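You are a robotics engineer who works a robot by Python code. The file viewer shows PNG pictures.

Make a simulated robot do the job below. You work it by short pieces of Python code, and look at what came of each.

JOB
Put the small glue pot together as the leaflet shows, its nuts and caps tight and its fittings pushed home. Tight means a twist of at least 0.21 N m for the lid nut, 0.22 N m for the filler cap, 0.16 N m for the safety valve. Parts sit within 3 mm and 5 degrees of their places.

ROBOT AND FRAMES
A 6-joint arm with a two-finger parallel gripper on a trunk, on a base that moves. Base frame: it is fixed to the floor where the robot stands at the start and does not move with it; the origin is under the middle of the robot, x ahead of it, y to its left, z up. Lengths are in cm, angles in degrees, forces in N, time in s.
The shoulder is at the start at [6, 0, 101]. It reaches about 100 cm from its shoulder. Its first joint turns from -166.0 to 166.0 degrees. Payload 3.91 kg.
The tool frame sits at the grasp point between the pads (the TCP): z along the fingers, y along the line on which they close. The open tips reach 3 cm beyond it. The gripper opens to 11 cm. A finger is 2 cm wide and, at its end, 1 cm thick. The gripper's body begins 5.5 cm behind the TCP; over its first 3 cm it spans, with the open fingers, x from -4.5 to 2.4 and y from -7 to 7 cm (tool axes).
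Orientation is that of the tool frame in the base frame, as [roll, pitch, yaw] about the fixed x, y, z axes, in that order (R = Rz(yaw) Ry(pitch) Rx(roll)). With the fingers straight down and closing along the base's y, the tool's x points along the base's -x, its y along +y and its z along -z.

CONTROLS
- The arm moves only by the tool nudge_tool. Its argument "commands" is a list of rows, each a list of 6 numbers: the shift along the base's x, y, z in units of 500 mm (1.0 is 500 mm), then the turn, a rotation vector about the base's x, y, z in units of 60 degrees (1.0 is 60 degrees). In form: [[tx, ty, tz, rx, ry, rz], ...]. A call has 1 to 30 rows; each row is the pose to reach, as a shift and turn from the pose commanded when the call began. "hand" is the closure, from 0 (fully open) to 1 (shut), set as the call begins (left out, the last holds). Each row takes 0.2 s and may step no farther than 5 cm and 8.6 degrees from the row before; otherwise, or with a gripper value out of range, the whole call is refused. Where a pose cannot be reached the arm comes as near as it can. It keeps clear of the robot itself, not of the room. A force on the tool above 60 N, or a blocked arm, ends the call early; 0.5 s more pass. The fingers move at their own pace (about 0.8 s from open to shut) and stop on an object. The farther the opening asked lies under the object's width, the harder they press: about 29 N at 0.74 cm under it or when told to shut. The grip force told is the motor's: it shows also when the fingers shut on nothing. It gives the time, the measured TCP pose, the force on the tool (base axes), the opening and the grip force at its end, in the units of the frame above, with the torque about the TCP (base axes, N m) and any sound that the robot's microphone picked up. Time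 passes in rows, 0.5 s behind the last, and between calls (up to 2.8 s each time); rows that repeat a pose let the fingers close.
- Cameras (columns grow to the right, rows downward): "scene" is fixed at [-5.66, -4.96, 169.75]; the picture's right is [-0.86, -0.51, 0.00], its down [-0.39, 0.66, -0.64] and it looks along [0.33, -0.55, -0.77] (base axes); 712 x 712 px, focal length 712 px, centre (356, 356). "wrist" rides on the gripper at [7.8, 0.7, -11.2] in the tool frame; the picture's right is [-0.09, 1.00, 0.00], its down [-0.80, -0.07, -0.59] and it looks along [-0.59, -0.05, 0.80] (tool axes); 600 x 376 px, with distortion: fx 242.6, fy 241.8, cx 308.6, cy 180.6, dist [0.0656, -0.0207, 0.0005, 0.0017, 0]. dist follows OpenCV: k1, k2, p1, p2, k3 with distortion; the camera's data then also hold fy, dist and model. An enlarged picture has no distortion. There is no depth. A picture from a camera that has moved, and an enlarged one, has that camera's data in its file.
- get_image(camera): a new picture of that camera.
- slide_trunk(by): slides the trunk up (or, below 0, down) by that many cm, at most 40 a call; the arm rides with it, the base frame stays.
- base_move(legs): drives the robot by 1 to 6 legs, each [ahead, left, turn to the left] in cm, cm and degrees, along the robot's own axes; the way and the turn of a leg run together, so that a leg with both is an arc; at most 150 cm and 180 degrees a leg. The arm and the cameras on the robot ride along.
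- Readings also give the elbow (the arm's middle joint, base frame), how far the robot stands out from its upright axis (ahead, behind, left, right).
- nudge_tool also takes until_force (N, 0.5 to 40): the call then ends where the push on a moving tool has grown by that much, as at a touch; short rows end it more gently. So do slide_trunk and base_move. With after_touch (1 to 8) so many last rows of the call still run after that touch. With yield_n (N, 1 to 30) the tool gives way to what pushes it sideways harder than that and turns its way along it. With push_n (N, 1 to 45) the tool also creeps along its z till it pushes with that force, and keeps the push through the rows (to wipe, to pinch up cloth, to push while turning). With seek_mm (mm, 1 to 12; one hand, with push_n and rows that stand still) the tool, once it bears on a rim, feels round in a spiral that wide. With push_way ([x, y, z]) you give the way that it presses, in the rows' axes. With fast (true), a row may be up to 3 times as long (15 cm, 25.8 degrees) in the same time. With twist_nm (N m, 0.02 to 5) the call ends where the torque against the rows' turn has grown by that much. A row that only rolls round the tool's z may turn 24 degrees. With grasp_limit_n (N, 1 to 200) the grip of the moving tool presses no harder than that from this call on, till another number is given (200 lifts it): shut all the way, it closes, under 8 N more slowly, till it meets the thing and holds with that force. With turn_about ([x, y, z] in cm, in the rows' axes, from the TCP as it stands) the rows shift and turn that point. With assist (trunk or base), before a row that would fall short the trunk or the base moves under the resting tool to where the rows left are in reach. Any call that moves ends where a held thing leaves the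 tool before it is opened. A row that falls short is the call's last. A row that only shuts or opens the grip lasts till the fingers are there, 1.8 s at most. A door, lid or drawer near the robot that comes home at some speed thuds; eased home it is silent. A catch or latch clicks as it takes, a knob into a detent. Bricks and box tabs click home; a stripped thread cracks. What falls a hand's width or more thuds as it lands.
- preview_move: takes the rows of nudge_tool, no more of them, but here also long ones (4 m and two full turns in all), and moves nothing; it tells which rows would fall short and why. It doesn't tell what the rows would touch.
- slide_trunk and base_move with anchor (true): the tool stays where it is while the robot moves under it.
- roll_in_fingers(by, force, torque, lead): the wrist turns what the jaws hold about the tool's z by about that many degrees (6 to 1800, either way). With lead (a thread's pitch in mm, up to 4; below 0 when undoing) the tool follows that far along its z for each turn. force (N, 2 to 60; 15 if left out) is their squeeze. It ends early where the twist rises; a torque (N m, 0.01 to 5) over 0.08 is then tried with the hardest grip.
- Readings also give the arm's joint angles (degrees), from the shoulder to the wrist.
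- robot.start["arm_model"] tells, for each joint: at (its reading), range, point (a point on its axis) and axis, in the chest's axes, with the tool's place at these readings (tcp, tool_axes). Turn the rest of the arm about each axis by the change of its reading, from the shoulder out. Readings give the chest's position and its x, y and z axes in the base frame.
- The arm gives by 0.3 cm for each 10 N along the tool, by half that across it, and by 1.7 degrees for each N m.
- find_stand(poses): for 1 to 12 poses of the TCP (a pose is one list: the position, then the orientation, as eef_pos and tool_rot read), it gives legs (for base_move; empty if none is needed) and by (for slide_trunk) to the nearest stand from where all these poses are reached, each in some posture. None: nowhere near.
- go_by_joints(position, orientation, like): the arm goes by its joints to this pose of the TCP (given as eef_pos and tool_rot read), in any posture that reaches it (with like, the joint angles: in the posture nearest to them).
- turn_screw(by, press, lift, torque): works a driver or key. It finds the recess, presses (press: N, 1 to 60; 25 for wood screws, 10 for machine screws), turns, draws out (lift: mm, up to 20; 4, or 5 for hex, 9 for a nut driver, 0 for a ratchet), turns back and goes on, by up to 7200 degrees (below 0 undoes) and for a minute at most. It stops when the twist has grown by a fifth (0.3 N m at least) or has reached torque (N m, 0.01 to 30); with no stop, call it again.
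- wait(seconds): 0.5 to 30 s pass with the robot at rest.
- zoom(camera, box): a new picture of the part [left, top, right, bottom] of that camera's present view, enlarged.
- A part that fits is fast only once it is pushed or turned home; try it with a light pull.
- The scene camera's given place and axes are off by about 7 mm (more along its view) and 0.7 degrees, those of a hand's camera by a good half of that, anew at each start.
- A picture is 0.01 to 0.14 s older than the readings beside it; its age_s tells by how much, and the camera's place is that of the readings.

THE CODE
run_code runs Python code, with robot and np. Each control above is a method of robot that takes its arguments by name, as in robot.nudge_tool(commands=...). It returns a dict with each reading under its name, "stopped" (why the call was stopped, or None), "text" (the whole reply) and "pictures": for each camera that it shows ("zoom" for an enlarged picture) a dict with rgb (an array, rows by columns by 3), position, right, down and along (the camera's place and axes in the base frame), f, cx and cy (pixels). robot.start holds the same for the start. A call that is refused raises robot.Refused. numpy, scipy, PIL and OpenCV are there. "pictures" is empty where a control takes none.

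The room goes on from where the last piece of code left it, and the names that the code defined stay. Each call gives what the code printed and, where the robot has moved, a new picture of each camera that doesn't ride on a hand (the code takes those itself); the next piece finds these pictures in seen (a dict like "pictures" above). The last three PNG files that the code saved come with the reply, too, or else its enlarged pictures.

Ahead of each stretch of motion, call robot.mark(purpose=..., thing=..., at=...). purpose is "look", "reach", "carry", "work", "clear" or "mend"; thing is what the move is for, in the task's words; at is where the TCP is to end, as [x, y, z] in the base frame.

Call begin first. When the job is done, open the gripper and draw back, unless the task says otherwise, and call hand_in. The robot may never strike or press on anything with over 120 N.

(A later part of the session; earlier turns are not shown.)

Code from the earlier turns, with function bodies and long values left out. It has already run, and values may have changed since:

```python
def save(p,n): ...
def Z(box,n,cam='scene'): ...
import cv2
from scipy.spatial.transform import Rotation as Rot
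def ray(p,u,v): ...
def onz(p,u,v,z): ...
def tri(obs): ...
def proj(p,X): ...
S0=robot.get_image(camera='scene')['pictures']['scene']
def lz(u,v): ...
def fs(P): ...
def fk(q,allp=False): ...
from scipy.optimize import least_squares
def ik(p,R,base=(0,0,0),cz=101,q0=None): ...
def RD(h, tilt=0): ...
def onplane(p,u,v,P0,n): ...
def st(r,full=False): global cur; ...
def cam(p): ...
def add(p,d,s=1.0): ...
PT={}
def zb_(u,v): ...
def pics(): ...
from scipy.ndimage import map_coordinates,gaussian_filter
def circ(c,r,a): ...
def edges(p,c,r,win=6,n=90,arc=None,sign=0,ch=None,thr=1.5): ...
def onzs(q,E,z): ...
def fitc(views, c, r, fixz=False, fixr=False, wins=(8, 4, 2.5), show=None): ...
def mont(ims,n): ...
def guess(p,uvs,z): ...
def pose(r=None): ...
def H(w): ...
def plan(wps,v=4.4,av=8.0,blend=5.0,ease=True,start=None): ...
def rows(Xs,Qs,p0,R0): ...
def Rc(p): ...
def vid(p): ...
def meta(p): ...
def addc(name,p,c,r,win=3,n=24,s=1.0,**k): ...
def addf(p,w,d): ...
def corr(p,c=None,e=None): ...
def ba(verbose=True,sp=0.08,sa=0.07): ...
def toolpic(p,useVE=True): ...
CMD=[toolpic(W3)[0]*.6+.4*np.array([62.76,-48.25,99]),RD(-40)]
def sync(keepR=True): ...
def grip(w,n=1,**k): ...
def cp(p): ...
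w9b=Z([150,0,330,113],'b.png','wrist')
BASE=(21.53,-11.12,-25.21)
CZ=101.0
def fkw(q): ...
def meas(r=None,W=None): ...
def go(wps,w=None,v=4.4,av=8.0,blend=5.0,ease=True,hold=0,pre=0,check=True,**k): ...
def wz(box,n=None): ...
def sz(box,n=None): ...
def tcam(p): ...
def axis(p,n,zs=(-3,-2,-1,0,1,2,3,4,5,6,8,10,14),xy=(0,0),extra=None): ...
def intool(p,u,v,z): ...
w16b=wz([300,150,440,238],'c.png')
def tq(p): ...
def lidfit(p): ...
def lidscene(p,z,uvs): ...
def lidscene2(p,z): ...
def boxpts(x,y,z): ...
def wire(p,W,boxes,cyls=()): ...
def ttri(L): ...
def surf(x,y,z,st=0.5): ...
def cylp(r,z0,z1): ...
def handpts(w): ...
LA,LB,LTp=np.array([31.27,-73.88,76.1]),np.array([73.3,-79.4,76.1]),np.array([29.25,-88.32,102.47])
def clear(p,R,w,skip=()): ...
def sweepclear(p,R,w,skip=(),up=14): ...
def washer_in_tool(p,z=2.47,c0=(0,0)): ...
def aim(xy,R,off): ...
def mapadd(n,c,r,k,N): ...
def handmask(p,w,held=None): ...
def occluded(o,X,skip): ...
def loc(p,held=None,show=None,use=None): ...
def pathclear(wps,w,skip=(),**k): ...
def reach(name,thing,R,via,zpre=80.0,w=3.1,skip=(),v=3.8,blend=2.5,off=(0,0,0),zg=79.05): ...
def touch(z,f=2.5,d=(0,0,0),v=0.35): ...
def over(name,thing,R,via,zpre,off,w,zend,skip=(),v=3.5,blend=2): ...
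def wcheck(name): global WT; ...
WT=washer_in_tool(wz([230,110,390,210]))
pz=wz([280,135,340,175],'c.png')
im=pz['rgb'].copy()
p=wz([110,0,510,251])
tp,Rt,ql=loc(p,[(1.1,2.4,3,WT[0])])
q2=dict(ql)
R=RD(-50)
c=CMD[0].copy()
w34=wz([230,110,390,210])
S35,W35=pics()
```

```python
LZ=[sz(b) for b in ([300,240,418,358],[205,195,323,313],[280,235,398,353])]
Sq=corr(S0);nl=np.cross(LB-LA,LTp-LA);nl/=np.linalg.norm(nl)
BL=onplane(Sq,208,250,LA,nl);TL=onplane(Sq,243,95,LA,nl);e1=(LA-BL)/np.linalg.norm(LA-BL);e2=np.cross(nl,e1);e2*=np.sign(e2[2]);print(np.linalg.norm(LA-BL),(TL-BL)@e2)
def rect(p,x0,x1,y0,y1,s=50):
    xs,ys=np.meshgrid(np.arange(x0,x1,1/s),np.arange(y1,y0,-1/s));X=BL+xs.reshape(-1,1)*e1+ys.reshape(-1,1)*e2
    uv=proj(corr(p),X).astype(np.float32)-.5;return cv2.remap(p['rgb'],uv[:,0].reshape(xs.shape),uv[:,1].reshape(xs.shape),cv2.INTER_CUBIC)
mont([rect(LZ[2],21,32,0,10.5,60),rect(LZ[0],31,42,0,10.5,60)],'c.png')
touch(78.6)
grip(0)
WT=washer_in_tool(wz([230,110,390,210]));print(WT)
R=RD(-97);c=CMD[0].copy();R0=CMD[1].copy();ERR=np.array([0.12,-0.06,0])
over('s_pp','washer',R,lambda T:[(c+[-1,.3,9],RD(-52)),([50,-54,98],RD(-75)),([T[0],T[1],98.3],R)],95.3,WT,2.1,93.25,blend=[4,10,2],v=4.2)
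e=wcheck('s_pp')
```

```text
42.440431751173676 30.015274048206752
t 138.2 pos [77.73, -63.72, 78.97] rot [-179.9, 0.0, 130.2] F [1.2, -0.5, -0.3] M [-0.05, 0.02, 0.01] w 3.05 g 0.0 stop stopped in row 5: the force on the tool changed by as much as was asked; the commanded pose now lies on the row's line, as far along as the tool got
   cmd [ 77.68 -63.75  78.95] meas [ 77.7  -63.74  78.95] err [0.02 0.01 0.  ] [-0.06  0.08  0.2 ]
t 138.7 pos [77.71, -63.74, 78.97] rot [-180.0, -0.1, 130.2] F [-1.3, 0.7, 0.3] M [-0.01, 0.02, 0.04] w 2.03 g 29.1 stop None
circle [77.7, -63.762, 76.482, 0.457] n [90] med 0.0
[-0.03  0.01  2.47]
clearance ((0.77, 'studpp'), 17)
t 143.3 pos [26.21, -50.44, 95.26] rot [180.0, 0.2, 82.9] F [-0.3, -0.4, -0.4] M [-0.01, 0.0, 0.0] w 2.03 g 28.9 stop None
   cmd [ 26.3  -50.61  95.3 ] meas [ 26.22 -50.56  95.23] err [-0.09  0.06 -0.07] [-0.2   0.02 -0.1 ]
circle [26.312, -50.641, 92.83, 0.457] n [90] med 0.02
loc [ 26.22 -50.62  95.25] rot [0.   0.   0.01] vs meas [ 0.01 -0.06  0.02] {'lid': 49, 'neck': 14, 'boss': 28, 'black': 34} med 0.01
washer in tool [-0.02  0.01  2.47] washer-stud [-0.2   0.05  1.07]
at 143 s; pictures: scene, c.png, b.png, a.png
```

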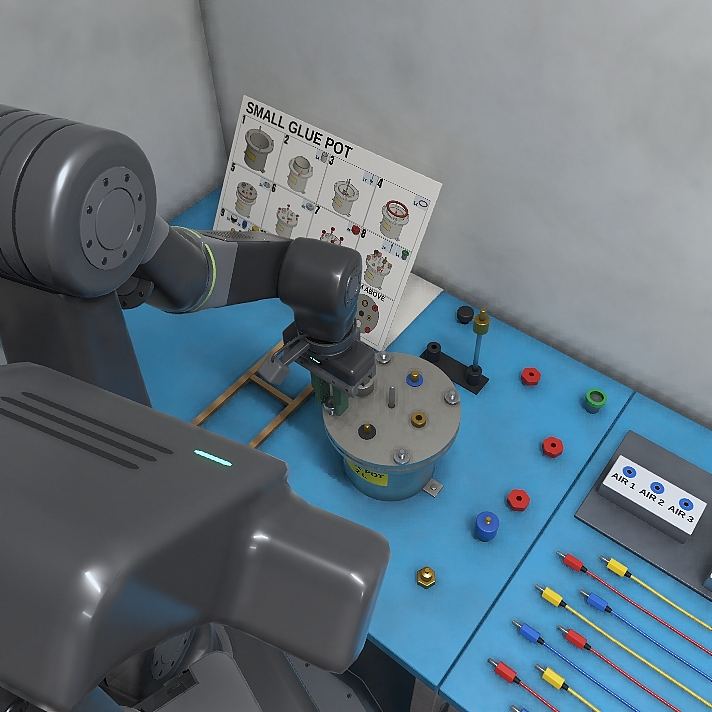

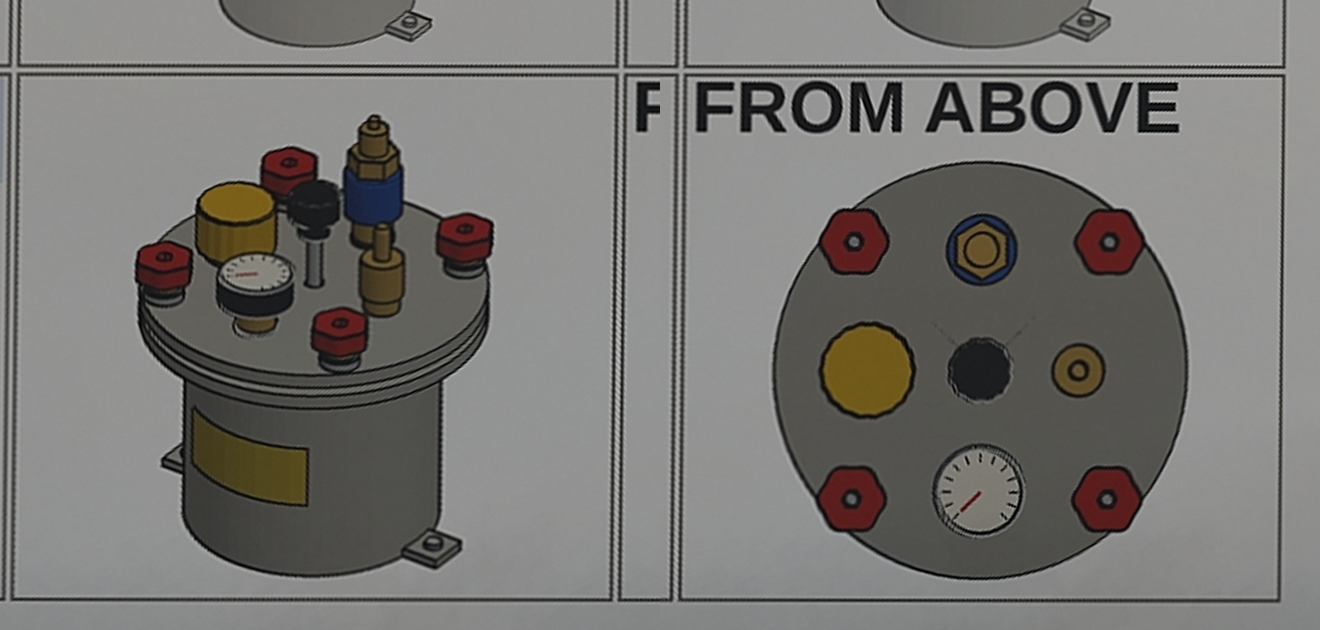

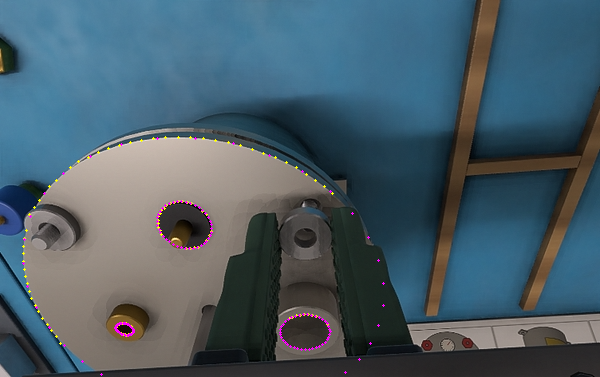

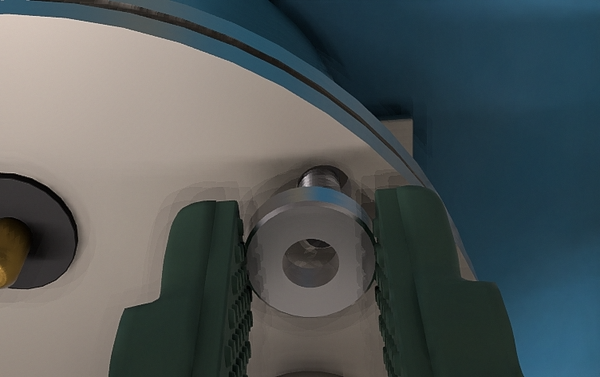

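```python
go([CMD[0]+[0.12,-0.04,-0.3]])
e=wcheck('s_pp')
```

```text
t 144.0 pos [26.45, -50.67, 95.0] rot [180.0, 0.2, 82.9] F [-0.2, -0.4, -0.5] M [0.01, -0.04, -0.01] w 2.03 g 29.0 stop None
   cmd [ 26.42 -50.65  95.  ] meas [ 26.44 -50.75  95.01] err [ 0.02 -0.09  0.01] [-0.2   0.02 -0.1 ]
circle [26.432, -50.681, 92.53, 0.457] n [90] med 0.01
loc [ 26.46 -50.72  94.95] rot [0.   0.01 0.01] vs meas [ 0.02  0.03 -0.06] {'lid': 47, 'neck': 12, 'boss': 28, 'black': 34} med 0.012
washer in tool [-0.02  0.01  2.47] washer-stud [ 0.04 -0.05  0.77]
at 144 s; pictures: scene, b.png, a.png
```

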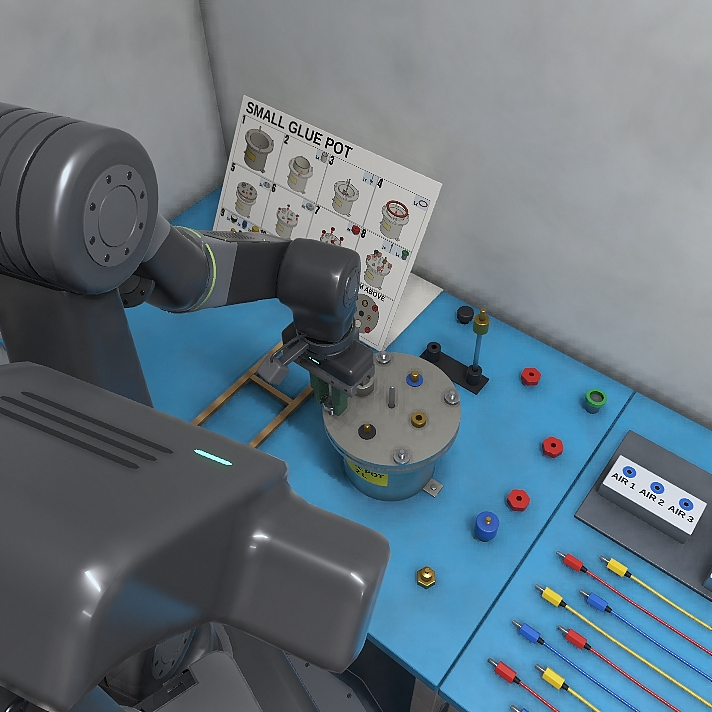

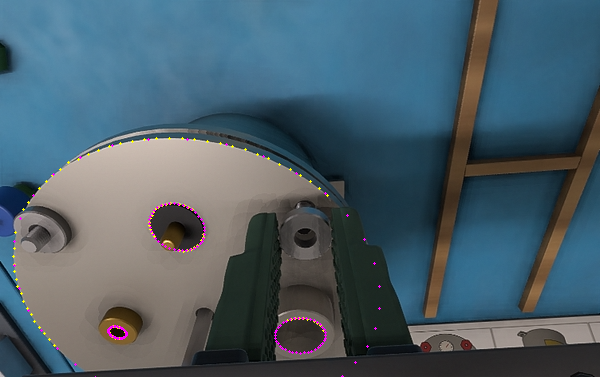

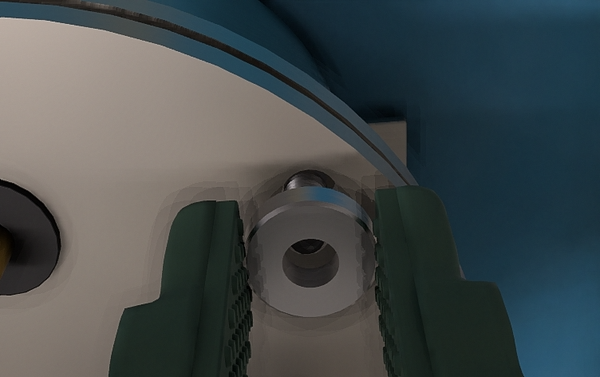

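```python
touch(92.8,f=4,d=(-0.02,0.04,0),v=.4)
w33=wz([230,110,390,210],'a.png')
```

```text
t 145.8 pos [26.55, -50.61, 93.32] rot [-179.9, 0.2, 82.9] F [-1.9, 0.9, -0.4] M [0.01, 0.05, 0.0] w 2.03 g 29.2 stop stopped in row 6: the force on the tool changed by as much as was asked; the commanded pose now lies on the row's line, as far along as the tool got
   cmd [ 26.4  -50.61  93.3 ] meas [ 26.43 -50.68  93.3 ] err [ 0.03 -0.07 -0.  ] [-0.19  0.12 -0.1 ]
at 146 s; pictures: scene, a.png
```

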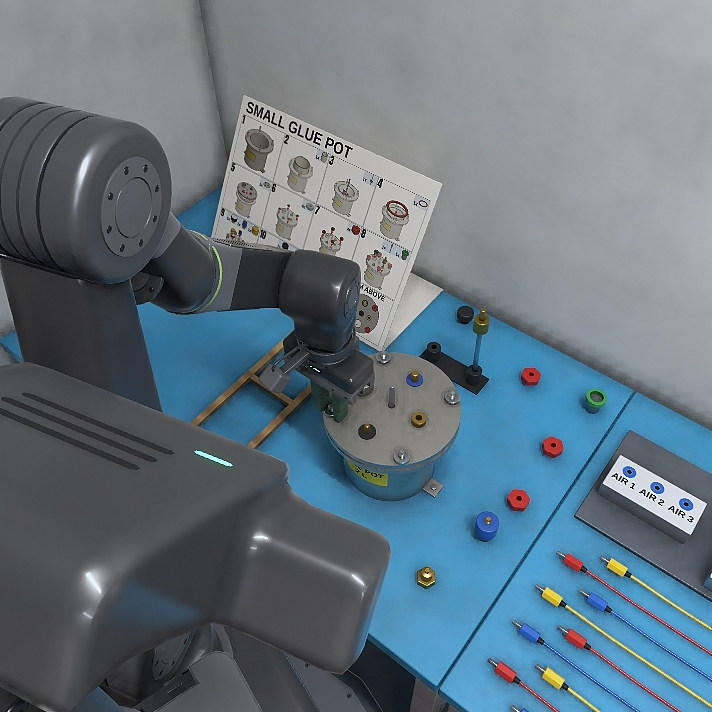

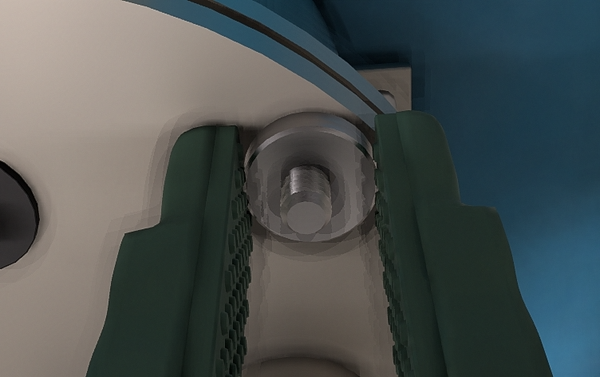

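```python
def hexfit(p,c,q=None,r0=1.52,amp=0.11,show=None,mask=None,arc=None,fixc=False):
    q=q or corr(p);g=gaussian_filter(p['rgb'].astype(float),(0.8,0.8,0));red=g[...,0]-g[...,2]
    def contour(x,a): 
        r=x[3]+x[4]*np.cos(6*(a-x[2]));return np.stack([x[0]+r*np.cos(a),x[1]+r*np.sin(a),np.full(len(a),c[2])],1)
    a=np.radians(np.arange(0,360,3.));cen=np.array(c,float);P=[]
    az=np.arctan2(*(cen-q['position'])[1::-1])
    for it in range(2):
        P=[]
        for t in a:
            rr=np.arange(r0-.5,r0+.5,.01);X=np.c_[cen[0]+rr*np.cos(t),cen[1]+rr*np.sin(t),np.full(len(rr),c[2])];uv=proj(q,X)-.5
            if uv.min()<0 or uv[:,0].max()>red.shape[1]-1 or uv[:,1].max()>red.shape[0]-1: continue
            if mask is not None and mask[uv[:,1].astype(int),uv[:,0].astype(int)][:75].any(): continue
            if np.cos(t-az)<-0.05: continue   # far half only: there the top edge is the outline
            v=map_coordinates(red,[uv[:,1],uv[:,0]],order=1);d=-np.gradient(gaussian_filter(v,1.5));P.append(X[d.argmax()])
        P=np.array(P);best=None
        for ph in (0,20,40):
            def f(x):
                t=np.arctan2(P[:,1]-x[1],P[:,0]-x[0]);return np.r_[np.hypot(P[:,0]-x[0],P[:,1]-x[1])-x[3]-x[4]*np.cos(6*(t-x[2])),(x[:2]-c[:2])*(10 if fixc else .05)]
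            s=least_squares(f,[*cen[:2],np.radians(ph),r0,amp],loss='cauchy',f_scale=.03)
            if s.x[4]>0 and(best is None or s.cost<best.cost): best=s
        x=best.x;cen[:2]=x[:2]
    if show:
        im=p['rgb'].copy()
        for u in proj(q,contour(x,a)): cv2.circle(im,(int(u[0]),int(u[1])),1,(0,255,255),-1)
        show.append(im)
    print('hex',x[:2],'lobe at',round(np.degrees(x[2])%60,1),'r',round(x[3],3),round(x[4],3))
    return x[:2],np.degrees(x[2])%60
NP={};ims=[np.zeros((1,1,3),np.uint8)]
for n in('nutA','nutB','nutC','nutD'):
    u,v=proj(corr(S0),PT[n])[0];p=sz([u-59,v-59,u+59,v+59]);NP[n]=hexfit(p,PT[n],show=ims)[1];print(PT[n])
mont([i[250:470,250:470] for i in ims[1:]],'a.png')
hexfit(w16b,PT['nutA']);hexfit(w9b,PT['nutB'])
```

```text
hex [ 75.42 -73.22] lobe at 9.5 r 1.177 0.093
[ 75.49 -73.05  77.9 ]
hex [  7.11 -80.52] lobe at 31.9 r 1.512 0.073
[  7.13 -80.59  77.9 ]
hex [ -0.82 -69.44] lobe at 1.3 r 1.507 0.075
[ -0.81 -69.44  77.9 ]
hex [  0.21 -58.48] lobe at 23.9 r 1.513 0.075
[  0.22 -58.52  77.9 ]
hex [ 75.47 -73.04] lobe at 41.1 r 1.5 0.076
hex [  7.16 -80.6 ] lobe at 32.2 r 1.51 0.073
at 146 s; pictures: a.png
```

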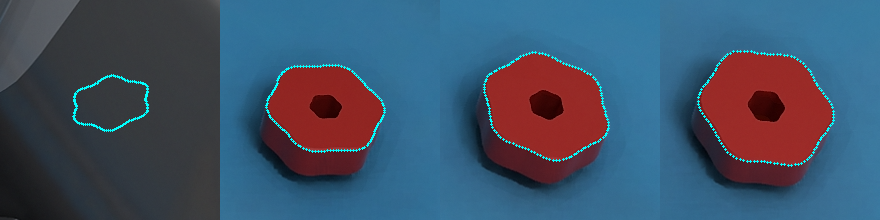

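```python
NP['nutA']=41.1
robot.mark(purpose='clear',thing='washer',at=[26.4,-50.6,97])
grip(3.1)
R=RD(-19);c=CMD[0].copy();ERR=np.array([0.05,0.0,0])
print(sweepclear(np.r_[PT['nutA'][:2],79.3],R,4.2,skip=('nutA',)),ik(np.r_[PT['nutA'][:2],88],R,BASE,CZ))
reach('nutA','lid nut',R,lambda T:[(c+[0.3,0,4.5],RD(-95)),([50,-58,96],RD(-55)),([T[0]-1,T[1]+1,88],RD(-21))],skip=('studpp','nutA'),blend=[2,10,4],v=4.4,zpre=82.3,w=4.2,zg=79.3)
wn=wz([230,80,390,180]);ims=[wn['rgb']];q=tq(wn);m=meas()
xy,ph=hexfit(wn,np.r_[CMD[0][:2],77.9+CMD[0][2]-m[2]],q=q,show=ims,mask=handmask(wn,4.2));mont(ims,'a.png');print(CMD[1].T@np.r_[xy-CMD[0][:2],0])
```

```text
t 147.1 pos [26.52, -50.62, 93.28] rot [180.0, 0.2, 82.9] F [1.5, -1.0, 1.3] M [-0.03, 0.0, -0.01] w 3.12 g 0.1 stop None
(3.58, 'leaflet') (array([ 20.69,  77.09,   0.  ,  16.16,   0.03,  86.79, -26.9 ]), np.float64(3.416751255614976e-10))
clearance ((1.72, 'lid'), 0)
t 151.5 pos [75.66, -73.4, 82.42] rot [-179.9, -0.1, 160.8] F [0.2, -0.2, -0.6] M [-0.01, 0.03, 0.0] w 4.23 g 0.0 stop None
   cmd [ 75.44 -73.05  82.3 ] meas [ 75.58 -73.42  82.37] err [ 0.14 -0.37  0.07] [-0.06  0.13 -0.2 ]
hex [ 75.31 -72.62] lobe at 40.7 r 1.496 0.075
[0.26 0.36 0.  ]
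at 152 s; pictures: scene, a.png
```

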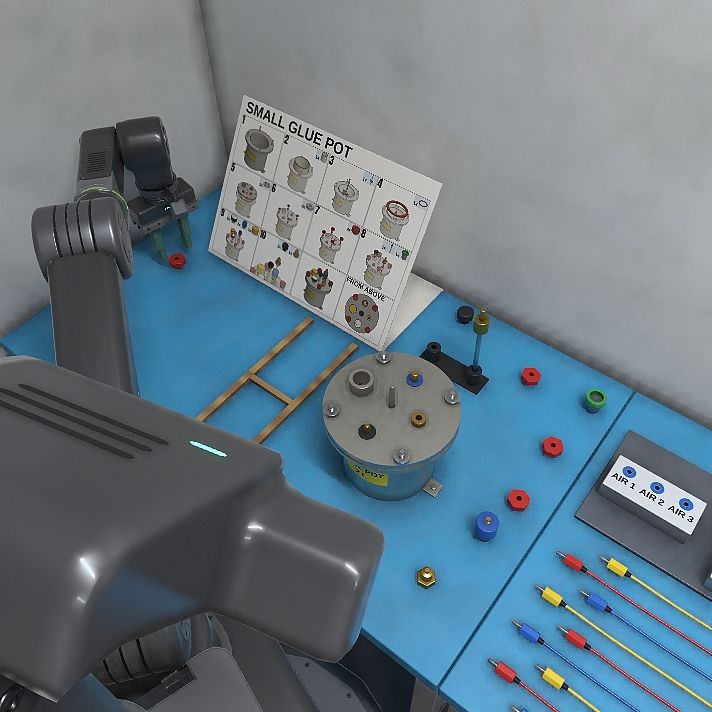

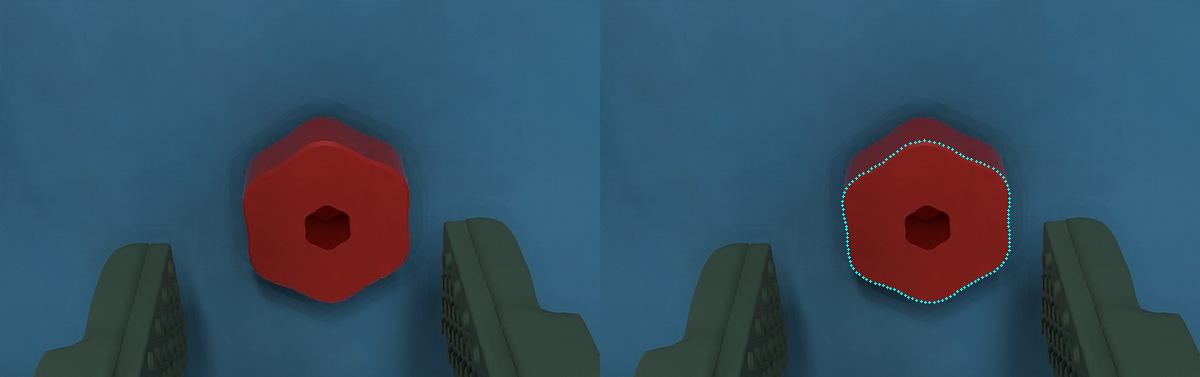

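```python
def nut_in_tool(zt=None,w=None,show='a.png'):
    wn=wz([230,125,390,225]);ims=[wn['rgb']];q=tq(wn)
    if zt is None: zt=meas()[2]-77.9
    # the hexagonal hole in the top face gives the axis
    c=CMD[0]-[0,0,zt];x=fitc([(q,dict(sign=1,ch=[1,0,0]))],c,0.4,fixz=True,wins=(20,12,6,4))
    im=wn['rgb'].copy()
    for u in proj(q,circ(x[:3],x[3],np.linspace(0,6.283,30))): cv2.circle(im,(int(u[0]),int(u[1])),1,(0,255,255),-1)
    wn2=dict(wn);wn2['rgb']=im;axis(wn2,show,zs=(round(zt,2),));return CMD[1].T@(x[:3]-CMD[0])
go([CMD[0]+[-0.08,0.27,-1],np.r_[CMD[0][:2]+[-0.08,0.27],79.3]],v=1.3,blend=.4)
NT=nut_in_tool();print(NT)
```

```text
t 152.8 pos [75.58, -72.79, 79.4] rot [-179.9, -0.1, 160.8] F [0.1, 0.1, -0.2] M [0.0, 0.02, 0.0] w 4.23 g 0.2 stop None
   cmd [ 75.36 -72.78  79.3 ] meas [ 75.5  -72.86  79.28] err [ 0.14 -0.09 -0.02] [-0.06  0.13 -0.2 ]
circle [75.436, -72.818, 77.92, 0.412] n [90] med 0.88
[-0.09 -0.01  1.38]
at 153 s; pictures: scene, a.png
```

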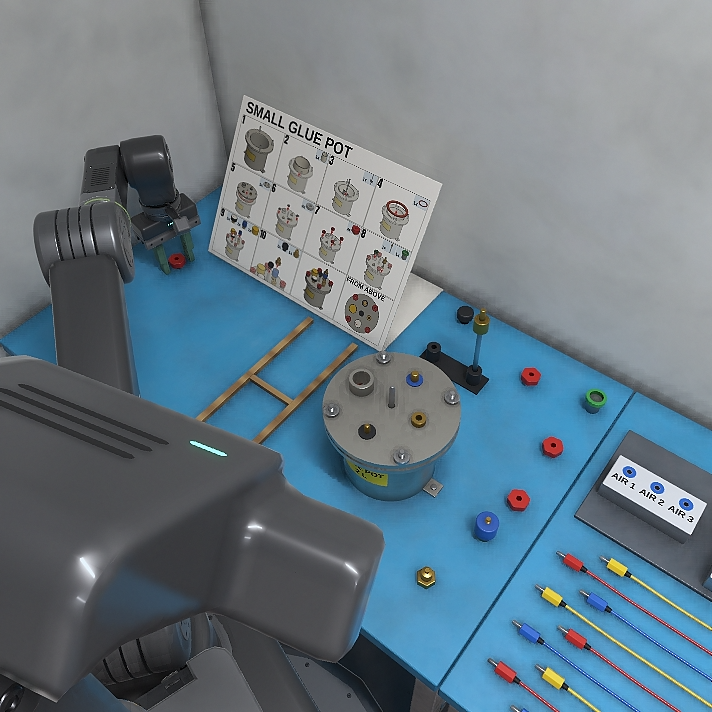

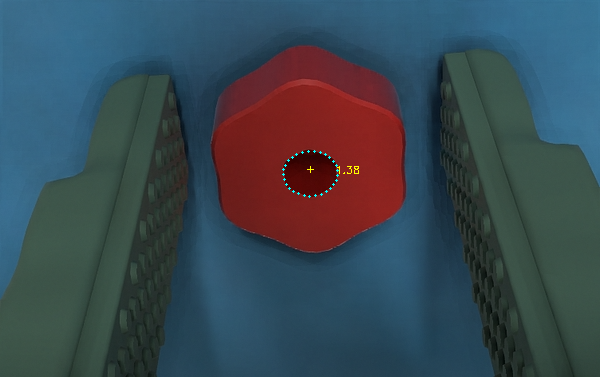

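```python
grip(0)
NT=nut_in_tool(NT[2]);print(NT)
R=RD(82);c=CMD[0].copy();ERR=np.array([0.08,-0.06,0])
print(ik(np.r_[PT['s_pp'][:2],95],R,BASE,CZ))
over('s_pp','lid nut',R,lambda T:[(c+[-2,2,9],RD(-14)),([50,-56,99],RD(30)),([T[0],T[1],99],R)],95.5,NT,2.9,94.9,blend=[4,10,2],v=4.2)
def ncheck(name,r=1.65,h=1.85):
    global NT
    p=wz([110,0,510,251]);NT=nut_in_tool(NT[2]);tp,Rt,q=loc(p,[(r,NT[2]-.05,NT[2]+h,NT[0])],'b.png');wp=tp+Rt@(NT+[0,0,h])
    print('nut in tool',NT,'nut bottom-stud',wp-PT[name]);return wp-PT[name]
e=ncheck('s_pp');sn=sz([290,330,408,448],'c.png')
```

```text
t 154.0 pos [75.54, -72.79, 79.4] rot [-180.0, -0.2, 160.8] F [-0.3, 0.6, -0.6] M [0.01, -0.01, -0.02] w 3.09 g 28.9 stop None
circle [75.457, -72.798, 77.92, 0.416] n [90] med 0.95
[-0.1   0.01  1.38]
(array([  55.49,   23.08,    0.  ,  107.11,    0.01,   49.84, -162.71]), np.float64(4.37374572318255e-14))
clearance ((-0.11, 'nutA'), 0)
t 159.0 pos [26.61, -50.76, 95.13] rot [180.0, 0.1, -98.0] F [1.4, -0.4, -0.9] M [0.06, -0.04, 0.01] w 3.09 g 29.1 stop None
   cmd [ 26.35 -50.74  95.5 ] meas [ 26.56 -50.81  95.11] err [ 0.21 -0.07 -0.39] [ 0.1  -0.01  0.  ]
circle [26.349, -50.646, 94.12, 0.405] n [90] med 0.94
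loc [ 26.59 -50.92  95.17] rot [-0.01 -0.    0.01] vs meas [ 0.03 -0.11  0.05] {'lid': 29, 'neck': 40, 'black': 34} med 0.009
nut in tool [-0.1   0.01  1.38] nut bottom-stud [ 0.16 -0.12  0.22]
at 159 s; pictures: scene, a.png, b.png, c.png
```

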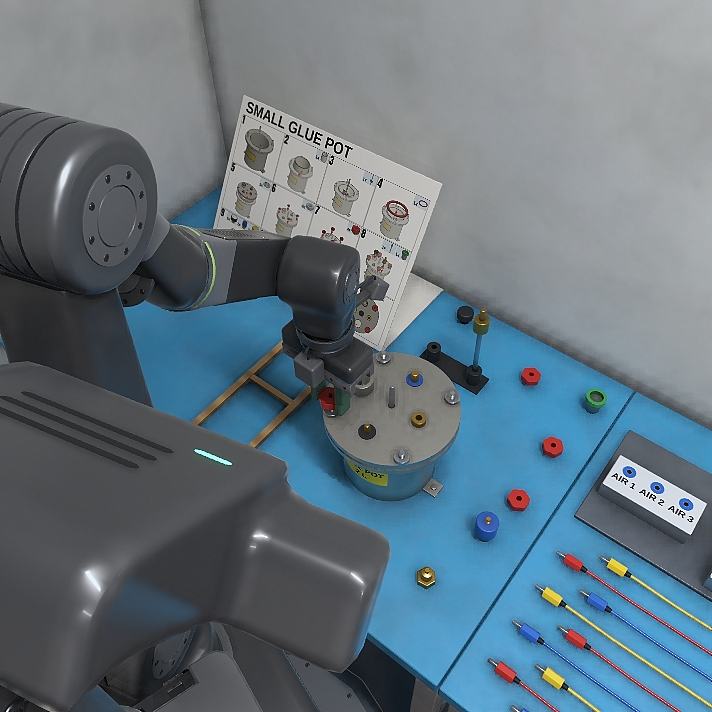

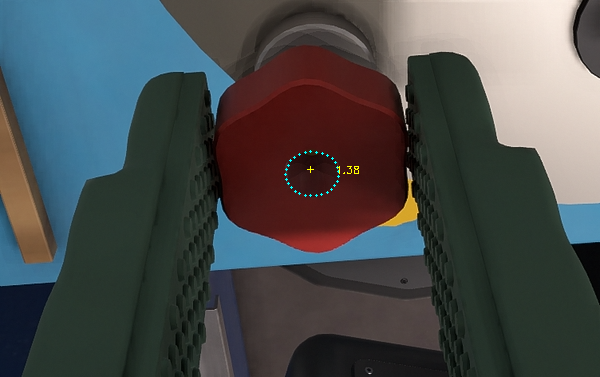

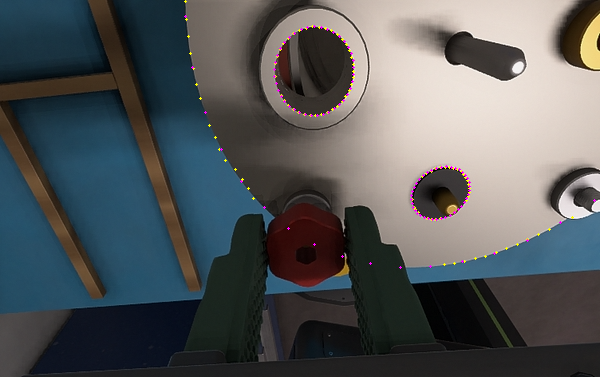

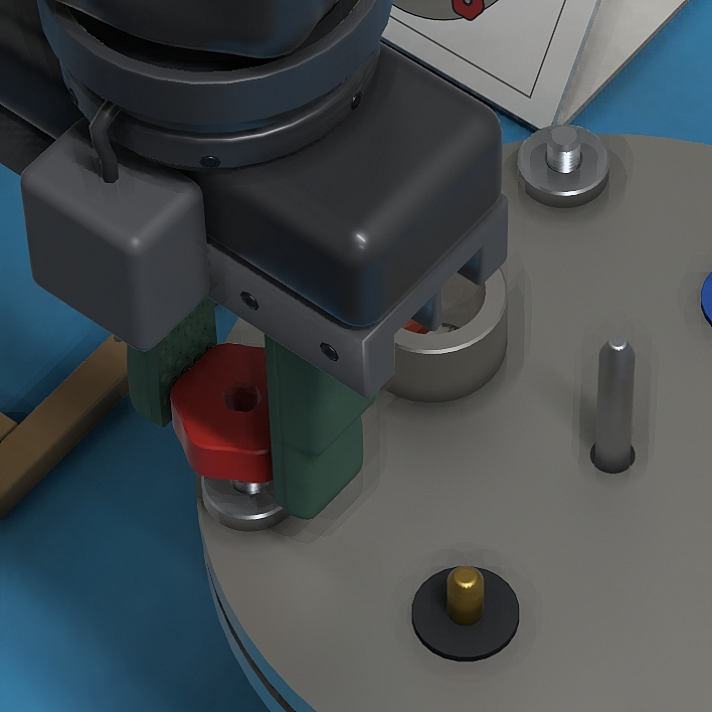

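```python
print('scene',onz(corr(sn),243,398,93.79)-PT['s_pp'])
go([CMD[0]+[-0.06,0.07,-0.1]])
e=ncheck('s_pp')
```

```text
scene [ 0.12 -0.08  2.08]
t 159.5 pos [26.53, -50.63, 95.25] rot [180.0, 0.1, -98.1] F [-0.4, 0.1, 0.0] M [0.0, 0.01, 0.0] w 3.09 g 29.0 stop None
   cmd [ 26.29 -50.67  95.4 ] meas [ 26.42 -50.69  95.18] err [ 0.13 -0.01 -0.22] [ 0.1  -0.01 -0.1 ]
circle [26.284, -50.579, 94.02, 0.407] n [90] med 0.89
loc [ 26.47 -50.83  95.15] rot [-0.02 -0.    0.02] vs meas [ 0.06 -0.14 -0.02] {'lid': 27, 'neck': 40, 'boss': 4, 'black': 34} med 0.011
nut in tool [-0.09  0.02  1.38] nut bottom-stud [ 0.03 -0.03  0.21]
at 160 s; pictures: scene, a.png, b.png
```

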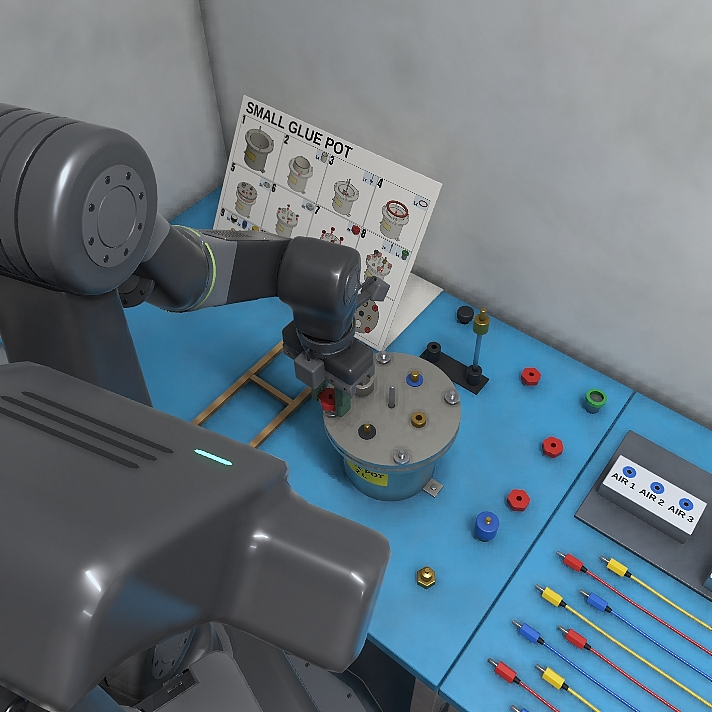

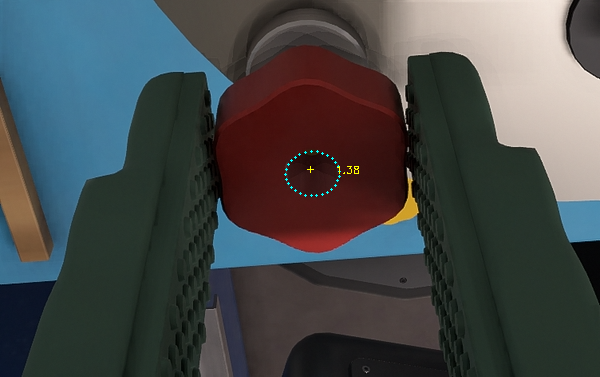

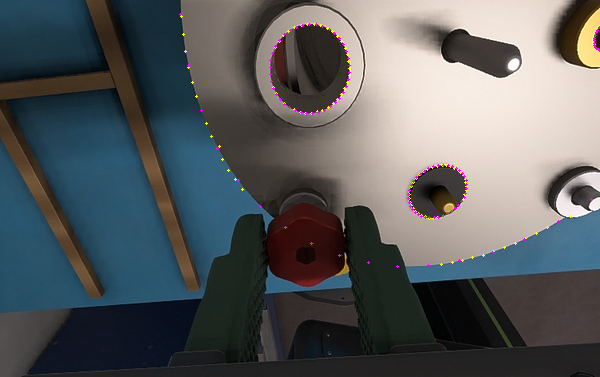

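```python
touch(93.8,f=4,v=.3)
e=ncheck('s_pp');sn=sz([290,330,408,448],'c.png')
```

```text
t 160.9 pos [26.4, -50.61, 94.44] rot [180.0, 0.1, -98.0] F [-0.2, -2.1, -1.6] M [-0.03, 0.06, 0.04] w 3.09 g 29.0 stop stopped in row 5: the force on the tool changed by as much as was asked; the commanded pose now lies on the row's line, as far along as the tool got
   cmd [ 26.29 -50.67  94.48] meas [ 26.36 -50.75  94.48] err [ 0.07 -0.08  0.  ] [ 0.1  -0.01  0.  ]
circle [26.284, -50.597, 93.1, 0.403] n [90] med 0.64
loc [ 26.42 -50.81  94.49] rot [-0.01 -0.    0.01] vs meas [ 0.06 -0.07  0.01] {'lid': 28, 'neck': 40, 'black': 34} med 0.01
nut in tool [-0.08  0.02  1.38] nut bottom-stud [-0.01 -0.03 -0.45]
at 161 s; pictures: scene, a.png, b.png, c.png
```

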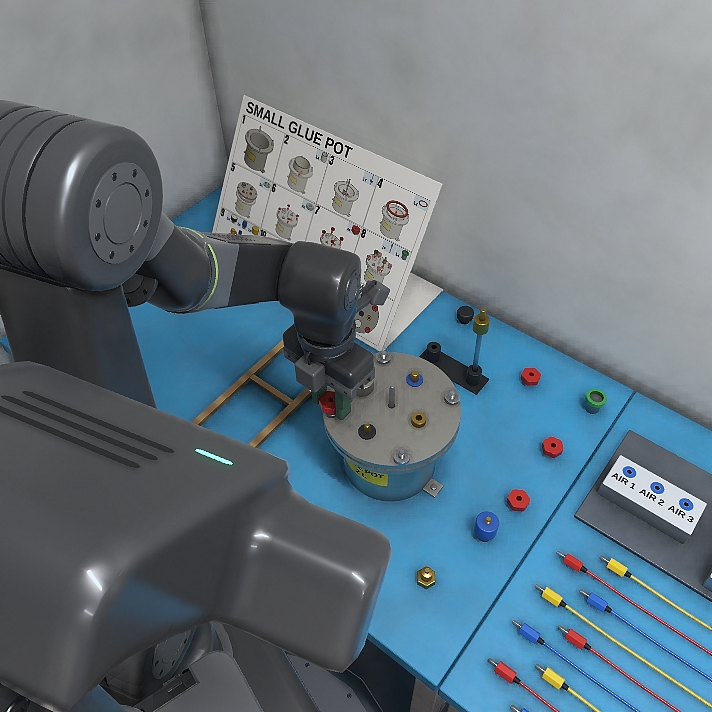

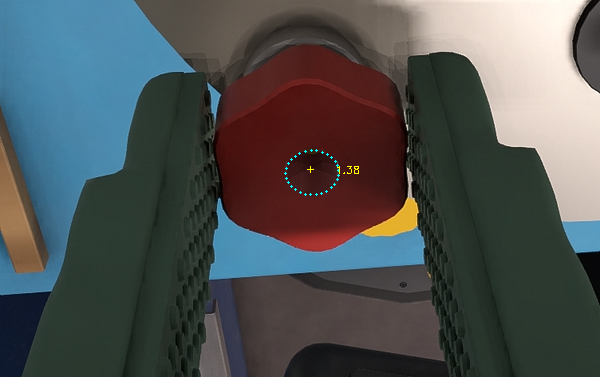

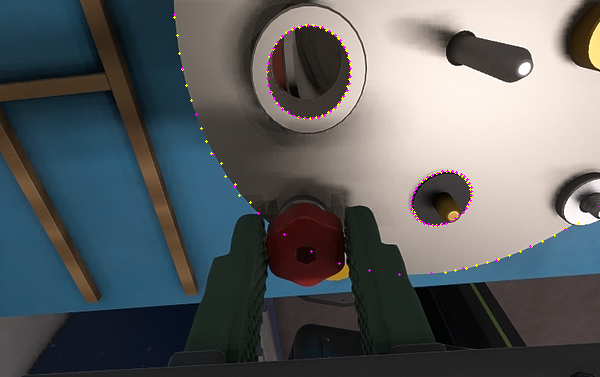

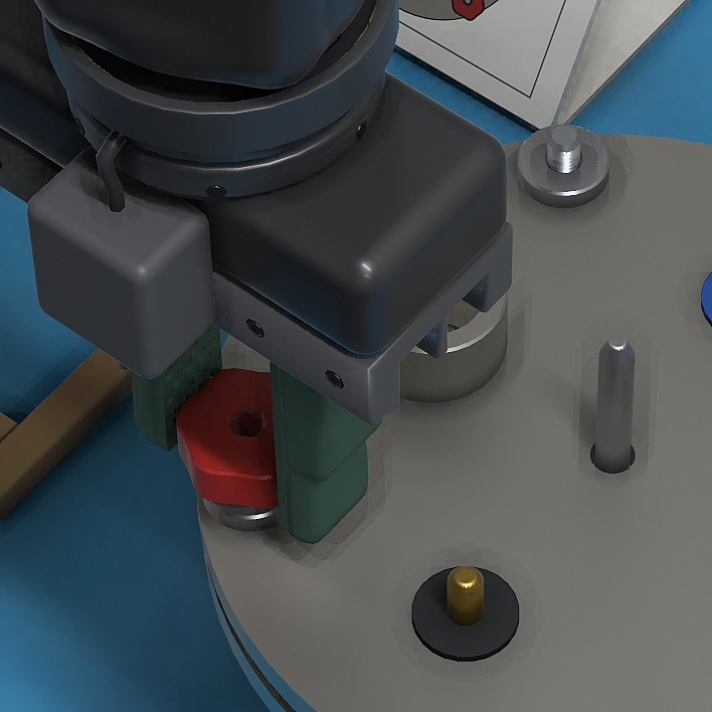

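```python
def turn(deg,step=15,**k):
    n=int(np.ceil(abs(deg)/step));a=np.arange(1,n+1)*deg/n
    z0=meas()[2];h0=cur['joint angles'][6]
    r=robot.nudge_tool(commands=[[0,0,0,0,0,-x/60] for x in a],**k);st(r);m=meas()
    done=r['joint angles'][6]-h0
    yaw=r['tool_rot'][2]
    CMD[1]=Rot.from_euler('z',-(deg if r['stopped'] is None else done),degrees=True).as_matrix()@CMD[1]
    if 'push_n' in k: CMD[0]=np.r_[CMD[0][:2],m[2]]
    known=('time','eef_pos','tool_rot','ft_force','moment','gripper_width','grasp_force','joint angles','elbow','joints allow','trunk travel','robot x','stands out','chest')
    print('   turned',round(done,1),'q7',r['joint angles'][6],'dz',round(m[2]-z0,3),'meas',m,[l for l in r['text'].split('\n') if not l.startswith(known)])
    return r
robot.mark(purpose='work',thing='lid nut: screw it down',at=[26.4,-50.7,94.0])
turn(150,push_n=4,twist_nm=0.15)
sn=sz([290,330,408,448],'c.png');p=wz([230,125,390,225],'a.png')
```

```text
t 163.4 pos [26.24, -50.55, 94.55] rot [179.9, 0.0, 112.0] F [2.5, 2.6, 4.0] M [-0.07, -0.04, 0.03] w 3.09 g 29.3 stop None
   turned 149.7 q7 -12.9 dz 0.035 meas [ 26.31 -50.58  94.51] []
at 163 s; pictures: scene, c.png, a.png
```

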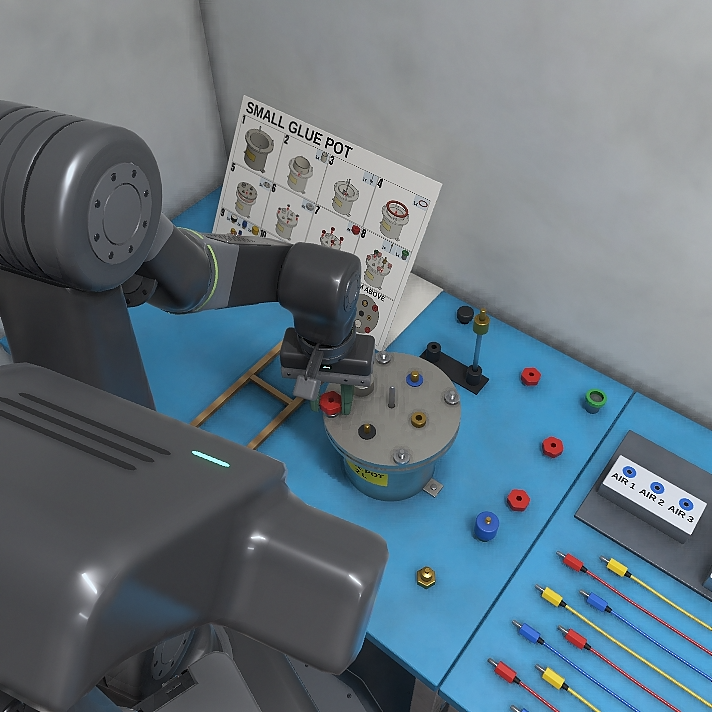

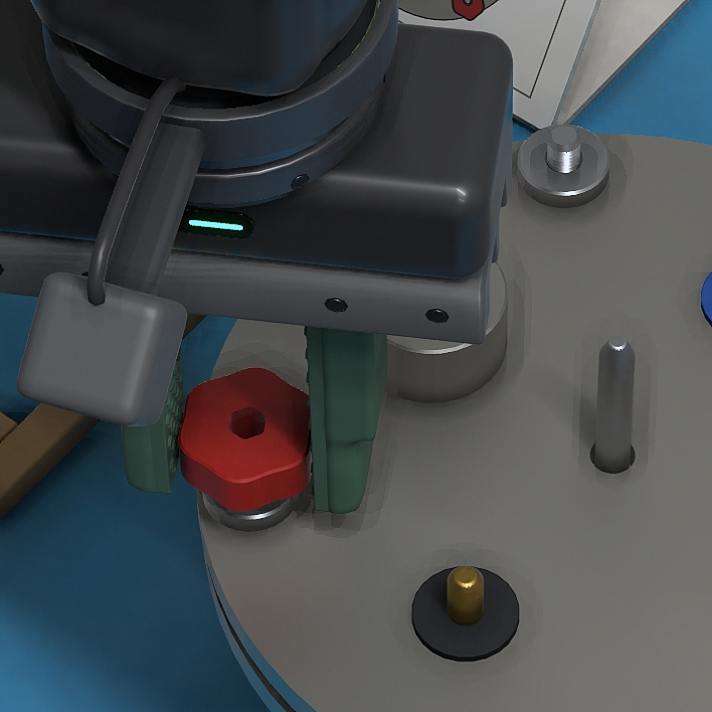

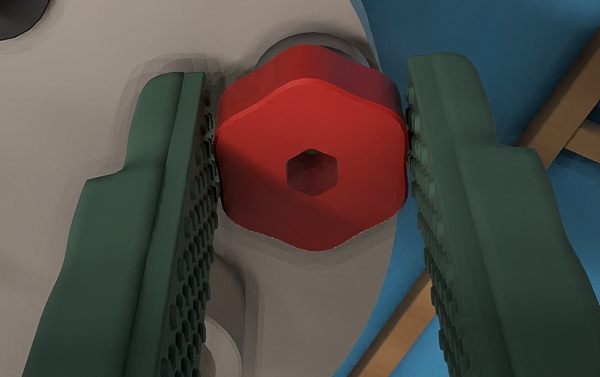

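```python
def nutz(name,z0=93.0,show=None,p=None):
    u,v=proj(corr(S0),np.r_[PT[name][:2],93])[0];p=p or sz([u-59,v-59,u+59,v+59])
    x=fitc([(p,dict(sign=1,ch=[1,0,0]))],np.r_[PT[name][:2],z0],0.41,fixz=True,fixr=True,wins=(14,8,5,4),show=show)
    q=corr(p);o=q['position'];d=x[:3]-o;a=PT[name][:2]-o[:2];t=(a@d[:2])/(d[:2]@d[:2]);X=o+t*d;print('   nut top z',round(X[2],3),'side',np.round(X[:2]-PT[name][:2],2));return X[2]
nutz('s_pp',p=sn)
turn(180,push_n=4,twist_nm=0.15)
nutz('s_pp',show='c.png');p=wz([230,125,390,225],'a.png')
```

```text
circle [26.436, -50.731, 93.0, 0.41] n [90] med 0.55
   nut top z 93.037 side [-0.01 -0.01]
t 166.2 pos [26.25, -50.51, 94.48] rot [-180.0, -0.3, -68.3] F [2.9, 0.2, 0.2] M [0.0, 0.01, 0.01] w 3.09 g 29.4 stop None
   turned 180.3 q7 167.4 dz -0.119 meas [ 26.28 -50.64  94.4 ] []
circle [26.411, -50.691, 93.0, 0.41] n [90] med 0.57
   nut top z 92.972 side [-0.01 -0.01]
at 166 s; pictures: scene, c.png, a.png
```

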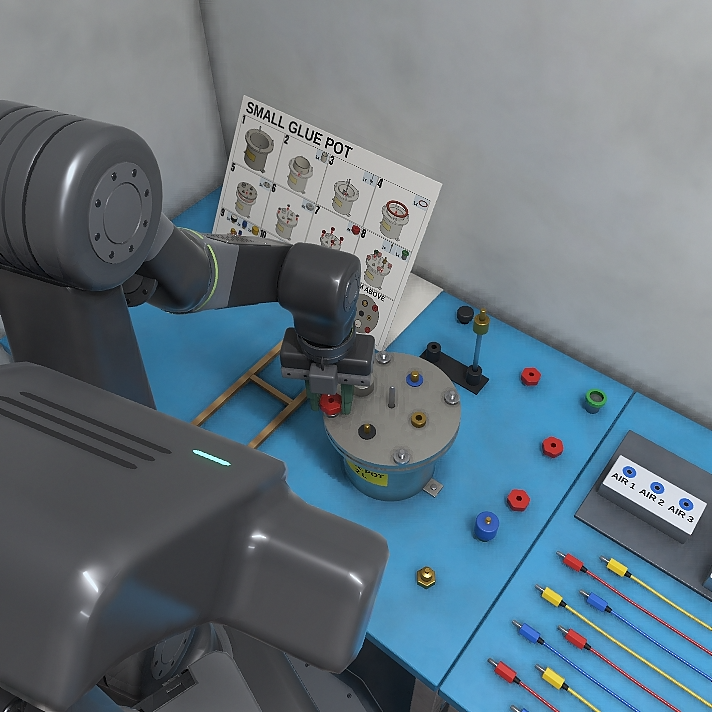

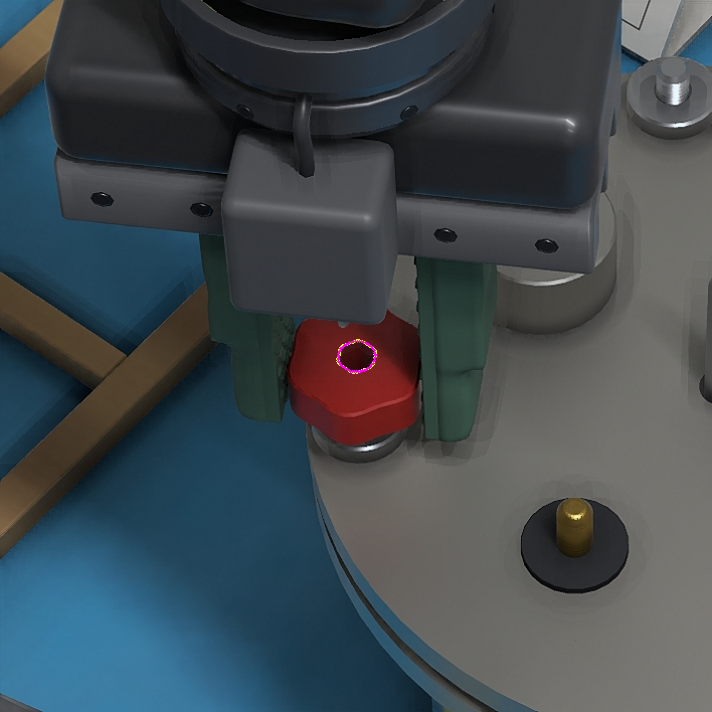

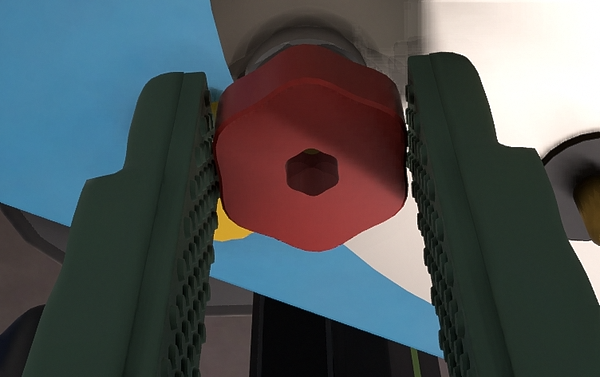

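```python
r=st(robot.roll_in_fingers(by=1800,lead=1.25,torque=0.30,force=15),True)
nutz('s_pp',92.6,show='c.png');p=wz([230,125,390,225],'a.png')
```

```text
time: 242.6
eef_pos: [26.35, -50.66, 94.1]
tool_rot: [179.9, -0.2, 32.1]
ft_force: [-1.0, 0.0, 0.8]
mean force: [0.15, -0.46, -0.24]
moment: [-0.02, -0.02, -0.01]
gripper_width: 4.82
grasp_force: 0.0
joint angles: [55.7, 23.8, 0.0, 107.7, 0.3, 48.5, 66.8]
elbow: [29.03, -26.29, 142.44]
trunk travel left (down, up): [-42.5, 11.5]
robot x, y, heading: [22.05, -11.18, -25.3]
stands out: [32.3, 28.0, 28.0, 38.9]
chest position: [21.49, -11.08, 100.97]
chest axes: [[0.9048, -0.4259, -0.0001], [0.4259, 0.9048, 0.0011], [-0.0004, -0.001, 1.0]]
fingers rolled: 853.0
strokes: 8
stopped: the twist at the wrist rose to the torque asked for
circle [26.513, -50.815, 92.6, 0.41] n [48] med 1.12
   nut top z 92.793 side [0. 0.]
at 243 s; pictures: scene, c.png, a.png
```

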